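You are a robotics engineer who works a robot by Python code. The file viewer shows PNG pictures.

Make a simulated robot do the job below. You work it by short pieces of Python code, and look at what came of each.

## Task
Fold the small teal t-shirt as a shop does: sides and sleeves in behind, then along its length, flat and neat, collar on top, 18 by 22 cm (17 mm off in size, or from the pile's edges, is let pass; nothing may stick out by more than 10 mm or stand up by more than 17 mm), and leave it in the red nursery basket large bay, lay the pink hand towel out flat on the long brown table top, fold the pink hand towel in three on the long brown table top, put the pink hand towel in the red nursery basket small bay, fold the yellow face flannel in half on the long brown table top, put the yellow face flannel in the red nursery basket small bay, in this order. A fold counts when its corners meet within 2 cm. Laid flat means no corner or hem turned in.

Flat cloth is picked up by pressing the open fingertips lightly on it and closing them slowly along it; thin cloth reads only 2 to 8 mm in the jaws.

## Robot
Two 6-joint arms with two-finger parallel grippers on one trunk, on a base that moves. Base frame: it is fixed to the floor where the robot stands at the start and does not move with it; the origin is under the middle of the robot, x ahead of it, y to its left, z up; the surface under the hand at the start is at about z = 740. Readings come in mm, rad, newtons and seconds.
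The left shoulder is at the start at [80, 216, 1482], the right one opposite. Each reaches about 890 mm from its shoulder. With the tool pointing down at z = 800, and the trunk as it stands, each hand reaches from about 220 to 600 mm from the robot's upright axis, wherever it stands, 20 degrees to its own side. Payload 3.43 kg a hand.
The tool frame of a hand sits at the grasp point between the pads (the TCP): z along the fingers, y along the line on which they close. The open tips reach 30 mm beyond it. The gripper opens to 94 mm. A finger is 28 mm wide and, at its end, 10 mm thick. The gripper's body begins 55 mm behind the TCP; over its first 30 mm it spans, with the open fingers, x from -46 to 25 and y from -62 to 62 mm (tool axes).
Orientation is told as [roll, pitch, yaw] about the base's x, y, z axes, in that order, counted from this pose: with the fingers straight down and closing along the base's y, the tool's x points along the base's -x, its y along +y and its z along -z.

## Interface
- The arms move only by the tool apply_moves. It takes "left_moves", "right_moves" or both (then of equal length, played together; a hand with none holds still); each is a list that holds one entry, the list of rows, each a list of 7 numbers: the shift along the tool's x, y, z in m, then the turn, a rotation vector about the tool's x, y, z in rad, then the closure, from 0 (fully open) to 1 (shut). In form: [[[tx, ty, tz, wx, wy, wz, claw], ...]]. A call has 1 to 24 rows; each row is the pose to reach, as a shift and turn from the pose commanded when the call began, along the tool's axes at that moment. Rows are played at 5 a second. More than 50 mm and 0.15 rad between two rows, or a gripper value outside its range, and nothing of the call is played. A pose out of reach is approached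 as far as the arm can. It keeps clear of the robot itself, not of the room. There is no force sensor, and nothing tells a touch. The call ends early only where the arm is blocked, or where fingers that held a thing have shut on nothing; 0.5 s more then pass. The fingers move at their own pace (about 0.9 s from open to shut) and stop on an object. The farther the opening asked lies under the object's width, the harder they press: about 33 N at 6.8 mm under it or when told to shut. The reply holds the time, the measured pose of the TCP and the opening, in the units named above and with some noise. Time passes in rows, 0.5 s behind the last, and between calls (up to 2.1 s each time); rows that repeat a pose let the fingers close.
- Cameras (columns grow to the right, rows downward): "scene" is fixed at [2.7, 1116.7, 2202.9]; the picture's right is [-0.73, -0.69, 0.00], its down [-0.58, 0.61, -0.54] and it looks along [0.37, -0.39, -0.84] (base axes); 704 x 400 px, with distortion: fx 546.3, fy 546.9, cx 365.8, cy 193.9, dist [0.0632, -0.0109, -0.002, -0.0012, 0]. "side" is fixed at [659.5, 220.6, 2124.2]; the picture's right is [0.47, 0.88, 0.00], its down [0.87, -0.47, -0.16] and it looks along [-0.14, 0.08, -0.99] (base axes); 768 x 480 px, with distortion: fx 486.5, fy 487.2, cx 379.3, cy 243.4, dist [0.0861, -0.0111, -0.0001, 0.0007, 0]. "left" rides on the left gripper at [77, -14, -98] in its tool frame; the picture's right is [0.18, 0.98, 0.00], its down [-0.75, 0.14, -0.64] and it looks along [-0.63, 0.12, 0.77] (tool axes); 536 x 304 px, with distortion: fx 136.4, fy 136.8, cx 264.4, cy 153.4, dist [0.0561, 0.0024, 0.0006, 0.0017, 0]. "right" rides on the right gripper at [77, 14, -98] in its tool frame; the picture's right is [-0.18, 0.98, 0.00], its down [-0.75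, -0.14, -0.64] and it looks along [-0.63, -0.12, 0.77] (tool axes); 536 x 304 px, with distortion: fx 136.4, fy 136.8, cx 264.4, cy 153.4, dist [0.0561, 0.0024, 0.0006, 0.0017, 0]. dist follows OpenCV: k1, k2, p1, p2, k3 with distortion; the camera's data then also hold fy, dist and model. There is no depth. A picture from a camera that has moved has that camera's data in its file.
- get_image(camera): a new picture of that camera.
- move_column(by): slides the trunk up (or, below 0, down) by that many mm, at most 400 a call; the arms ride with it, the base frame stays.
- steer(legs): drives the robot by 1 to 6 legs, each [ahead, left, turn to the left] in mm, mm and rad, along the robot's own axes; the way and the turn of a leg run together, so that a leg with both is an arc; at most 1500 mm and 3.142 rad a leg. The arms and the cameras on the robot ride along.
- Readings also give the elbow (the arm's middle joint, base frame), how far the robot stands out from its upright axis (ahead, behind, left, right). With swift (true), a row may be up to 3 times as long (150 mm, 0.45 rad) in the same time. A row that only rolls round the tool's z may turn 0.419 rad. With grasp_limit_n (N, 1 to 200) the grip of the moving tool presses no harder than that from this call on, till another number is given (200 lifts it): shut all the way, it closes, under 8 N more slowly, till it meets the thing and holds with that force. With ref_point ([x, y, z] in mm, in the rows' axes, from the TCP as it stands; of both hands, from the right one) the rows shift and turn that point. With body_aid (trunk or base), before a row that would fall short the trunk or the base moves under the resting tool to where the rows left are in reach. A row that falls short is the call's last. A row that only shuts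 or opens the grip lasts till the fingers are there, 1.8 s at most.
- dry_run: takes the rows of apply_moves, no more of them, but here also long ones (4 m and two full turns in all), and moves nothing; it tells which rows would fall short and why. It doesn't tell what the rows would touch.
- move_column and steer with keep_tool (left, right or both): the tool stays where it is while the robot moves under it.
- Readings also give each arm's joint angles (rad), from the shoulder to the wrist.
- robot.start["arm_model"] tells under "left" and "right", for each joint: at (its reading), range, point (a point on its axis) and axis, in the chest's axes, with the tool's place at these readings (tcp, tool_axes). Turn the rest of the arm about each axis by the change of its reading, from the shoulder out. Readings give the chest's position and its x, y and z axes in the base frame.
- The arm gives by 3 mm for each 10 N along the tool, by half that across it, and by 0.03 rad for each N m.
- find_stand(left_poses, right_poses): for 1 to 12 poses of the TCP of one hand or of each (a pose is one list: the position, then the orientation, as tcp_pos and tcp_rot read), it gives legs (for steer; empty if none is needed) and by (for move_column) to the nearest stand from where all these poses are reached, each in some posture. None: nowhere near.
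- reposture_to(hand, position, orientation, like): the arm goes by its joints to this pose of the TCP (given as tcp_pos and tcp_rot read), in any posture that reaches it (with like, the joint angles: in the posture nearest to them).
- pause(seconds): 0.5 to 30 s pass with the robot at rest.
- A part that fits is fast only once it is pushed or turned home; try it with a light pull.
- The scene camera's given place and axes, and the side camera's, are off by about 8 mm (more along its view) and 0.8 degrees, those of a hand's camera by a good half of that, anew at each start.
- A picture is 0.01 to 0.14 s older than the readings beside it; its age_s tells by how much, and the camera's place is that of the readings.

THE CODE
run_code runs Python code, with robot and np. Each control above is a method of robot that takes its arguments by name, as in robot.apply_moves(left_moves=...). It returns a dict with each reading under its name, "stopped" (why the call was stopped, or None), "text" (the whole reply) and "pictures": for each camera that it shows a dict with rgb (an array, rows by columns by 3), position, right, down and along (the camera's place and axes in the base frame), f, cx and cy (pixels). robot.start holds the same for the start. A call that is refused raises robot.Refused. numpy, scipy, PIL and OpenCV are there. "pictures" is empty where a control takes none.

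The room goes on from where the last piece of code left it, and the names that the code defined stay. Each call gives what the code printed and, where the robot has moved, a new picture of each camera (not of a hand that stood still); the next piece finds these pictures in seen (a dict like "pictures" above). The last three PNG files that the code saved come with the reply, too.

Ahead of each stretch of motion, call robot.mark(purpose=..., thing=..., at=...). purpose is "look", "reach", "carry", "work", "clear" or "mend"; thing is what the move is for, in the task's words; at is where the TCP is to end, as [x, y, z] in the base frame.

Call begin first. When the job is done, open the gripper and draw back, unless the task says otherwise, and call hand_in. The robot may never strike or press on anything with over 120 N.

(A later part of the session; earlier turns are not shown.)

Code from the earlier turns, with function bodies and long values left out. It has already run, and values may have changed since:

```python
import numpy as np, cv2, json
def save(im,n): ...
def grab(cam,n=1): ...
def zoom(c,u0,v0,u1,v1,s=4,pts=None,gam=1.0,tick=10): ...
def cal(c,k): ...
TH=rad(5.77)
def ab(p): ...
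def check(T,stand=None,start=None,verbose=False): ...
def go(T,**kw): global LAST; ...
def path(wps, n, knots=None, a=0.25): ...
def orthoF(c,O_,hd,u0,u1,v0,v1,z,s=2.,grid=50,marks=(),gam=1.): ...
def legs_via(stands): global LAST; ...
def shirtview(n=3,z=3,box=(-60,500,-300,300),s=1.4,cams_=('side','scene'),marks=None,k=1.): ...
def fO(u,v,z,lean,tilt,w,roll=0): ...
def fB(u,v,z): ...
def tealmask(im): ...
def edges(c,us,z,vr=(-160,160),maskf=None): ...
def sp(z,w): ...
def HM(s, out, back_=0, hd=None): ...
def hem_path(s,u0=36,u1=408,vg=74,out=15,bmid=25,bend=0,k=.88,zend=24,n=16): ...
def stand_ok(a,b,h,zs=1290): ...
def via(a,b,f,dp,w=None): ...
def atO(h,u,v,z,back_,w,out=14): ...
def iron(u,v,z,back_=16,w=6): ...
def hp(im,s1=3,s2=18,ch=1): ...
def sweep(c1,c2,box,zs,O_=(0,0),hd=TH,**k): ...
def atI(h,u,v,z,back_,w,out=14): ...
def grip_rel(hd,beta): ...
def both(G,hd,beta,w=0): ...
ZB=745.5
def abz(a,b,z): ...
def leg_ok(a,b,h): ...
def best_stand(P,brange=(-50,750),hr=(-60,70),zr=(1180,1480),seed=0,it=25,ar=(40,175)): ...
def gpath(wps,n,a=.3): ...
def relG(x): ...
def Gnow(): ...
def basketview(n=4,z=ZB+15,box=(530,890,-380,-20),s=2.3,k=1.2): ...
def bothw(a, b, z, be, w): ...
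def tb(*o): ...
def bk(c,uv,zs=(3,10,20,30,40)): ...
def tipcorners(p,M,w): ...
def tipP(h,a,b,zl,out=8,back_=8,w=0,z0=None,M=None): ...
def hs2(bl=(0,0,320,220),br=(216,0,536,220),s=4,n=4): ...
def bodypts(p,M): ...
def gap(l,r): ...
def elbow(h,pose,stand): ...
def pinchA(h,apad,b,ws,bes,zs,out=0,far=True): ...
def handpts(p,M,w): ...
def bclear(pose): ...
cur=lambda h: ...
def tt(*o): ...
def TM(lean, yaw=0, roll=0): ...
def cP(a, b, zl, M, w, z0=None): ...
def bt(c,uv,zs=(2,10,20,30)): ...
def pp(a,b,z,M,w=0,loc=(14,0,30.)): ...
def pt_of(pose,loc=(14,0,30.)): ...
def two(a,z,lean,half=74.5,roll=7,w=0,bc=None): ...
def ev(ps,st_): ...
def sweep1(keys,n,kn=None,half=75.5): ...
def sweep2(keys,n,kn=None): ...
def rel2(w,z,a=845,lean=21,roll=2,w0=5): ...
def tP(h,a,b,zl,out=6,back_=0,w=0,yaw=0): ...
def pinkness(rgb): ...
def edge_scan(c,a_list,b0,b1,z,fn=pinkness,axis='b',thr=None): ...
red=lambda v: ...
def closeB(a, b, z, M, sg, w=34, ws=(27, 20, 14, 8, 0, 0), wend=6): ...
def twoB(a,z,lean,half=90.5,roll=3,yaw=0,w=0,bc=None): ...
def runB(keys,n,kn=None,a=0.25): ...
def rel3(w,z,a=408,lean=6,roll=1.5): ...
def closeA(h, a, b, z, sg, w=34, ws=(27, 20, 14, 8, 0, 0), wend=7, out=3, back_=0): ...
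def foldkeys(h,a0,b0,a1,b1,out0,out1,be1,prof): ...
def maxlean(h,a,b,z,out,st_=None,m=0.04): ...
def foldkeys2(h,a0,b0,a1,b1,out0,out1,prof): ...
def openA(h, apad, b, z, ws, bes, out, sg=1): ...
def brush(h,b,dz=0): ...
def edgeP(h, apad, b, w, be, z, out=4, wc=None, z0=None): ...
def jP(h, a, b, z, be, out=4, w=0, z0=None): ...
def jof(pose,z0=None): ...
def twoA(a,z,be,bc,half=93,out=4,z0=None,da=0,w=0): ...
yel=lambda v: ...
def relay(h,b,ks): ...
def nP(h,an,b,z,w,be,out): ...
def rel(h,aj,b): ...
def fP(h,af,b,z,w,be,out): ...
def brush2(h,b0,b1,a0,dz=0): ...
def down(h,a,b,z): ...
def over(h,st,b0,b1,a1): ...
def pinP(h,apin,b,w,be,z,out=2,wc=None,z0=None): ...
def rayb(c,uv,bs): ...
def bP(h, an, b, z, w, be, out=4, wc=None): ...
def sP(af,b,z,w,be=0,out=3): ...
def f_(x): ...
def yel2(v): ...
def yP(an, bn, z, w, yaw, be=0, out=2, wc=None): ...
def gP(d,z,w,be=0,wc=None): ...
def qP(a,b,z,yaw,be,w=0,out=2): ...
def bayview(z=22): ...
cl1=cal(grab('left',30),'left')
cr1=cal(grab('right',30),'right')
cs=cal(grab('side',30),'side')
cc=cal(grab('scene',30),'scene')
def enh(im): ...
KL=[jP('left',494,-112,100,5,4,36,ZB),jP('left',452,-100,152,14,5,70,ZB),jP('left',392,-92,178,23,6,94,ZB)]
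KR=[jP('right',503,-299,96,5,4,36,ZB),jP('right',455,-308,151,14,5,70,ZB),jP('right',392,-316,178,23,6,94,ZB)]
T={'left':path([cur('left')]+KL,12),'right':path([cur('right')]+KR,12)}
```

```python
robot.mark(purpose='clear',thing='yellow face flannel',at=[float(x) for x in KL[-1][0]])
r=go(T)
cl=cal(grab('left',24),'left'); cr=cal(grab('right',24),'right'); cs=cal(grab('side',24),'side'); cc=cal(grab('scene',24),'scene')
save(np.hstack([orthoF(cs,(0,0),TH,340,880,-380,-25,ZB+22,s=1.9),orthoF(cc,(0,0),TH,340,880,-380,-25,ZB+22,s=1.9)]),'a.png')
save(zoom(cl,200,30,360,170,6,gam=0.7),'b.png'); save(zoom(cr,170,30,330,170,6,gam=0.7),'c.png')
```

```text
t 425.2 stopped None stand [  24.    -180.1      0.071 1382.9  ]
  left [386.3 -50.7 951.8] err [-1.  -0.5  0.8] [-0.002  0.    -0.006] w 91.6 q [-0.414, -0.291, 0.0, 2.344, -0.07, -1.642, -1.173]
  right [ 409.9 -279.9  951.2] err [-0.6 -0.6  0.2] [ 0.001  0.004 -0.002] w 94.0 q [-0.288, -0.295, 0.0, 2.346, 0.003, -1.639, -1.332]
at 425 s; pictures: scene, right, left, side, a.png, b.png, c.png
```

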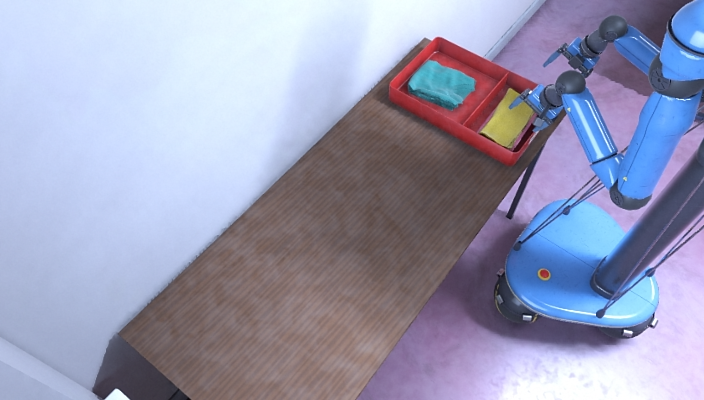

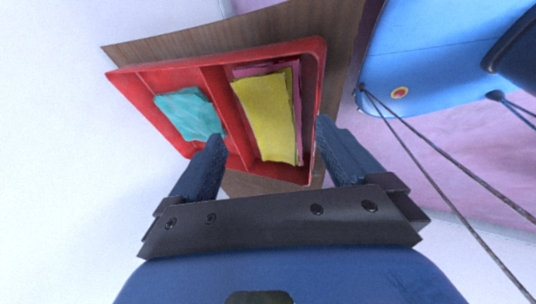

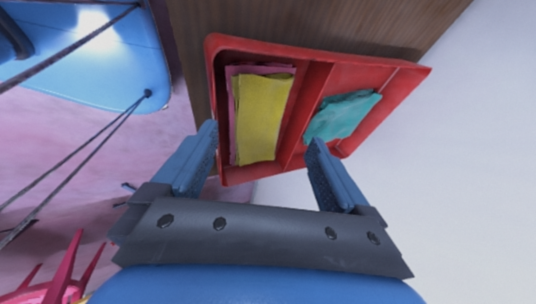

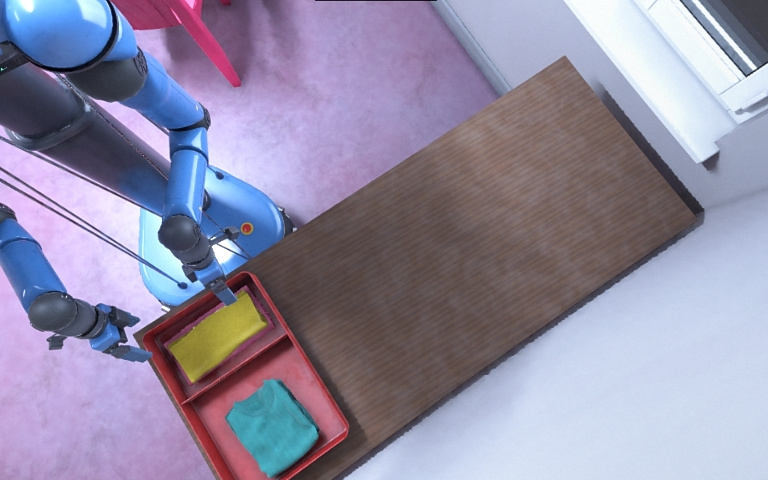

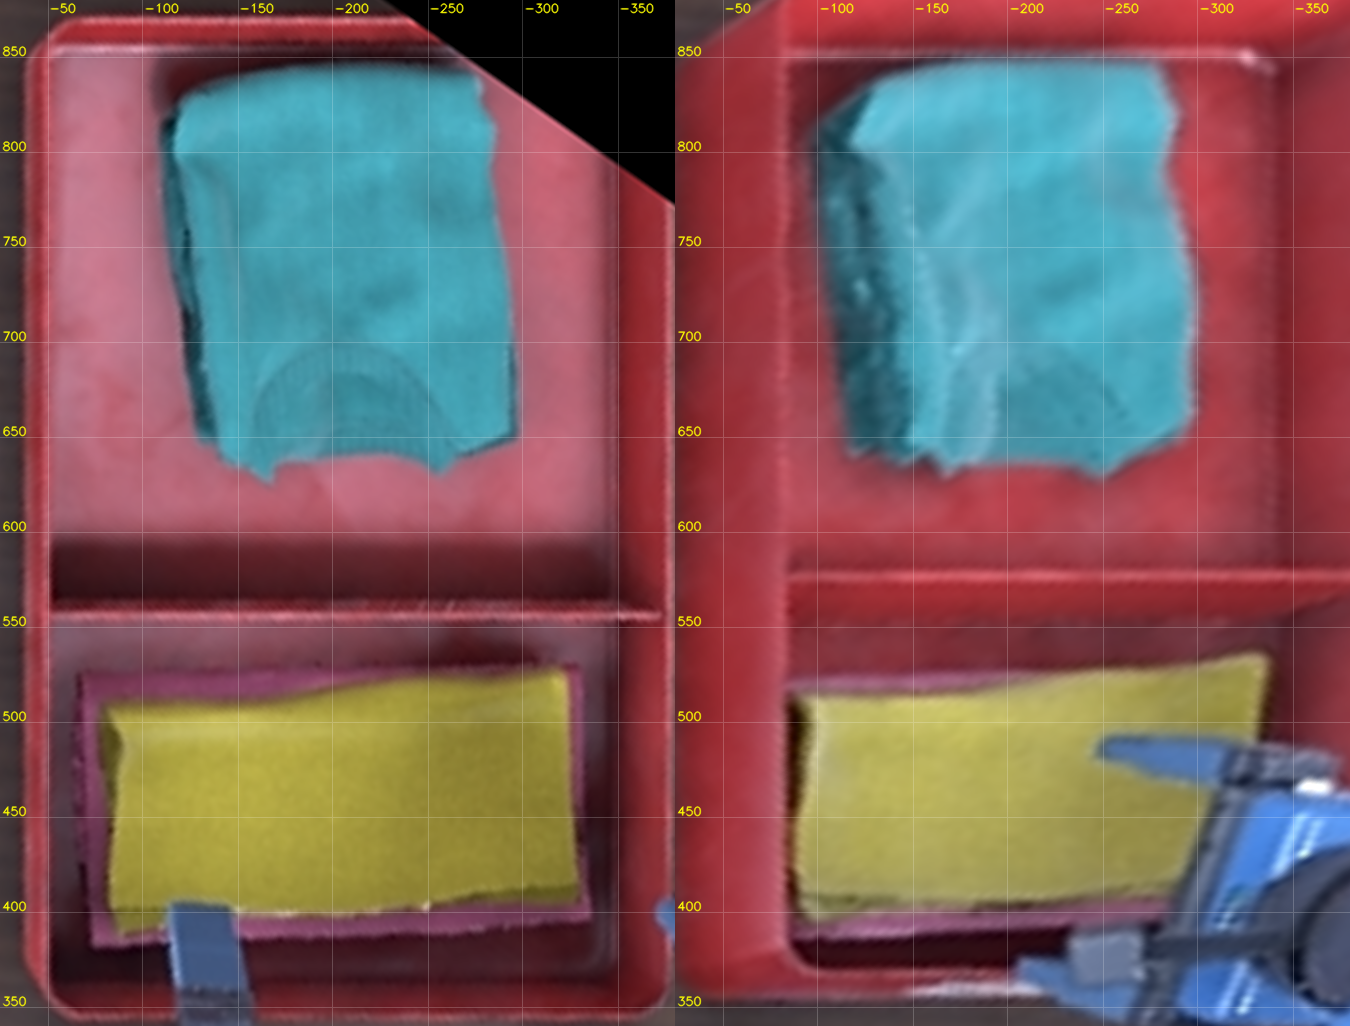

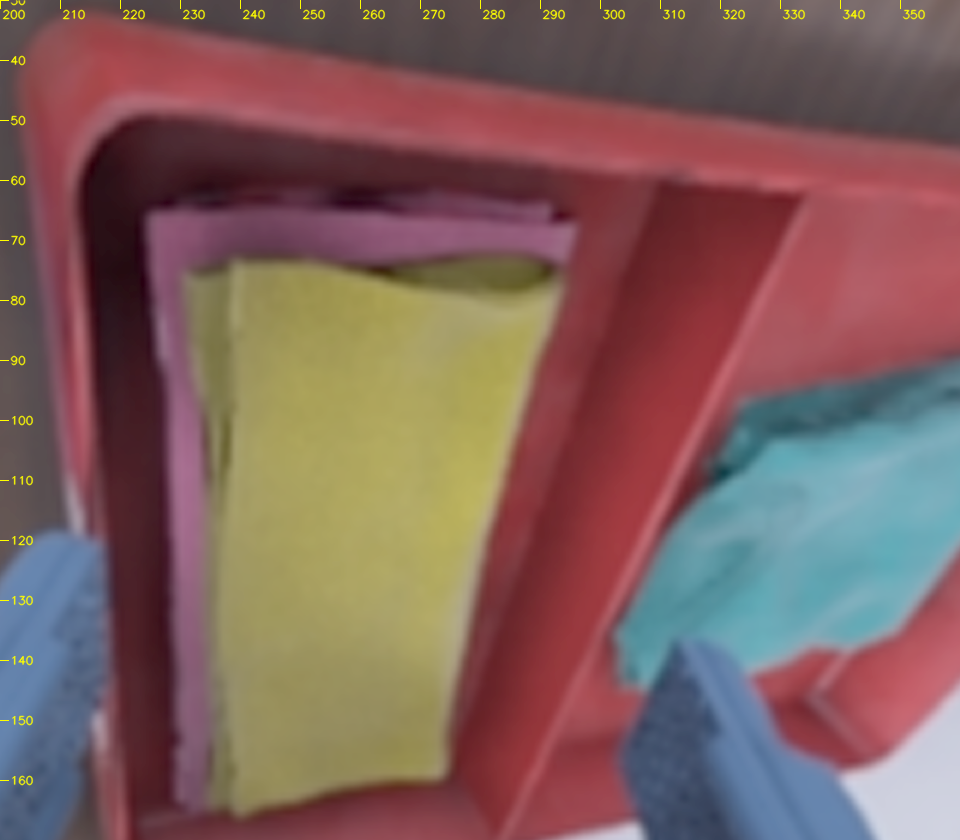

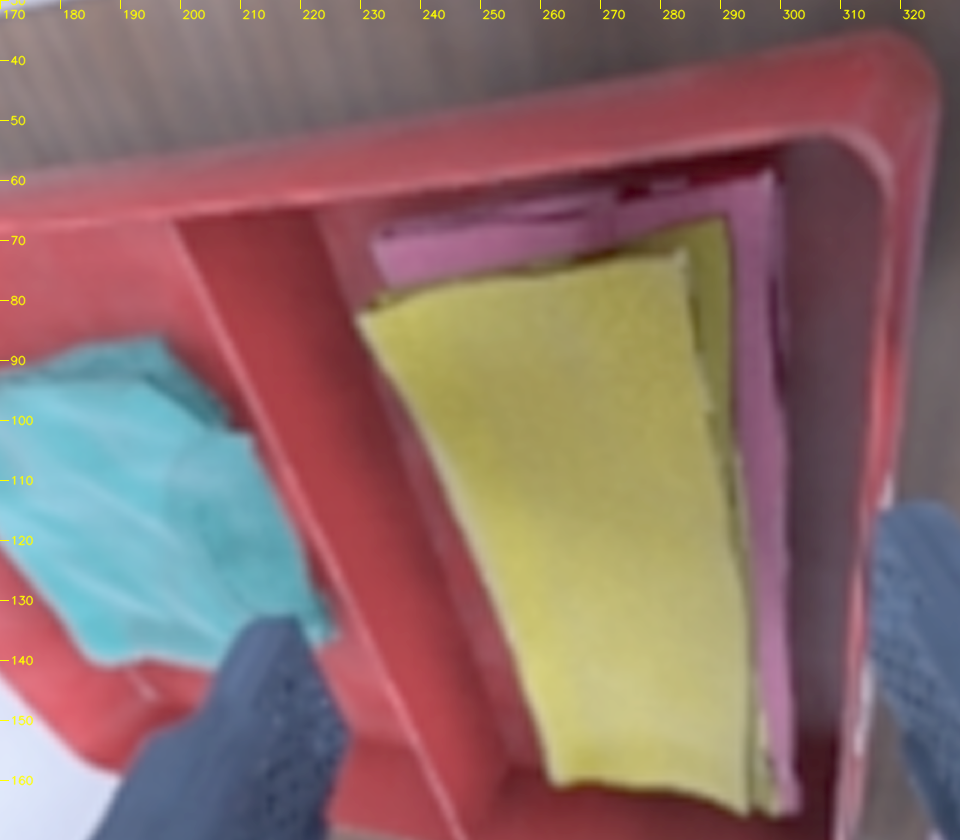

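```python
save(np.vstack([zoom(cl,218,55,302,85,12,gam=0.6),zoom(cr,222,54,306,88,12,gam=0.6)]),'a.png')
def P3(*o): x=tb(*o); return np.r_[np.ravel(x[0]),float(x[1])],[round(float(v),1) for v in x[2]]
Ll=P3((cl1,(152.7,68.7)),(cl,(230.3,75))); Lt=P3((cl1,(168.2,67.8)),(cl,(238,73)))
Rl=P3((cr1,(373.5,63.2)),(cr,(291.5,66))); Rt=P3((cr1,(363.5,75)),(cr,(284.3,72)))
print(Ll,Lt,np.linalg.norm(Ll[0]-Lt[0])); print(Rl,Rt,np.linalg.norm(Rl[0]-Rt[0]))
print('towel flap L',P3((cl1,(143.6,48.4)),(cl,(224.3,65))),'inner L',P3((cl1,(284,68)),(cl,(292,63.7))),'far fold L',P3((cl1,(295,75)),(cl,(296,67))))
print('towel flap R',P3((cr1,(386.7,50)),(cr,(298.7,58.3))),'far fold R',P3((cr1,(245.5,86)),(cr,(231.7,69))))
print('near fold L',bk(cl,(231,63),(4,8,12)))
```

```text
(array([388.9, -84.7,  30. ]), [0.7, 0.4]) (array([401.8, -81.4,  28.4]), [0.6, 0.4]) 13.411189358144224
(array([ 405.2, -331.9,   21.4]), [0.1, 0.0]) (array([ 415.6, -326.7,   29.5]), [0.2, 0.1]) 14.170744511139864
towel flap L (array([381.7, -73.5,  21. ]), [0.4, 0.2]) inner L (array([512.2, -64.5,   9.2]), [0.5, 0.3]) far fold L (array([527.7, -70.3,   3.4]), [0.8, 0.5])
towel flap R (array([ 394.8, -339.1,   16.2]), [1.0, 0.6]) far fold R (array([ 530.7, -334.9,   12.2]), [0.3, 0.2])
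near fold L [(4, ([396, -75],)), (8, ([395, -74],)), (12, ([394, -73],))]
at 425 s; pictures: a.png
```

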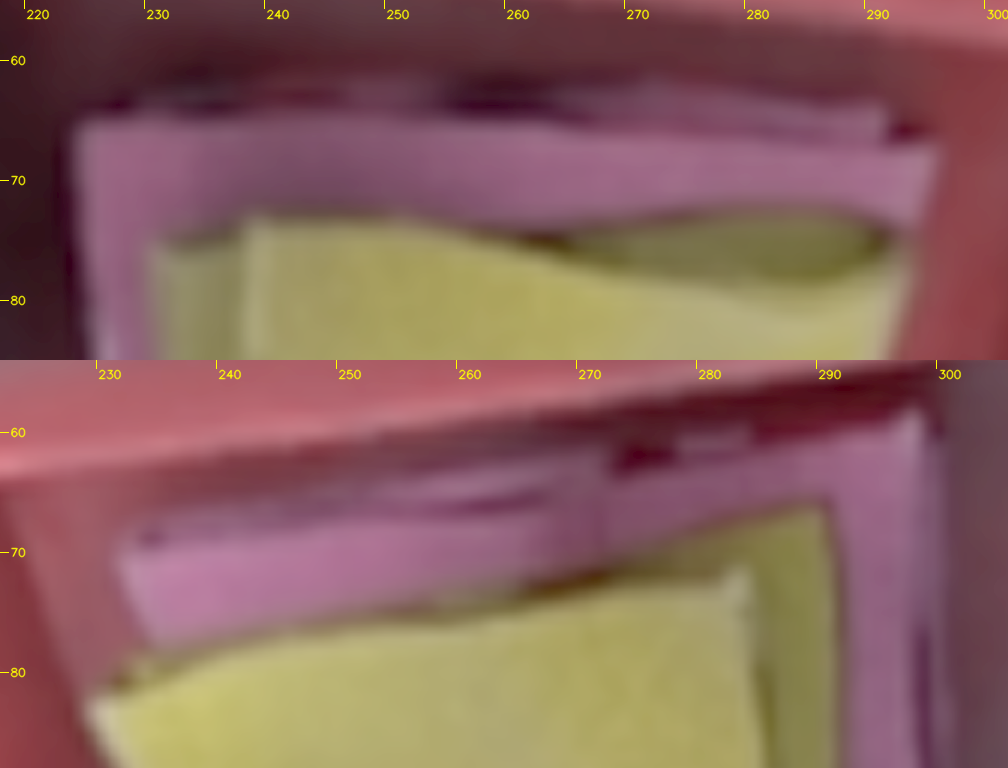

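Request:
hand_in()

```text
Handed in.
```

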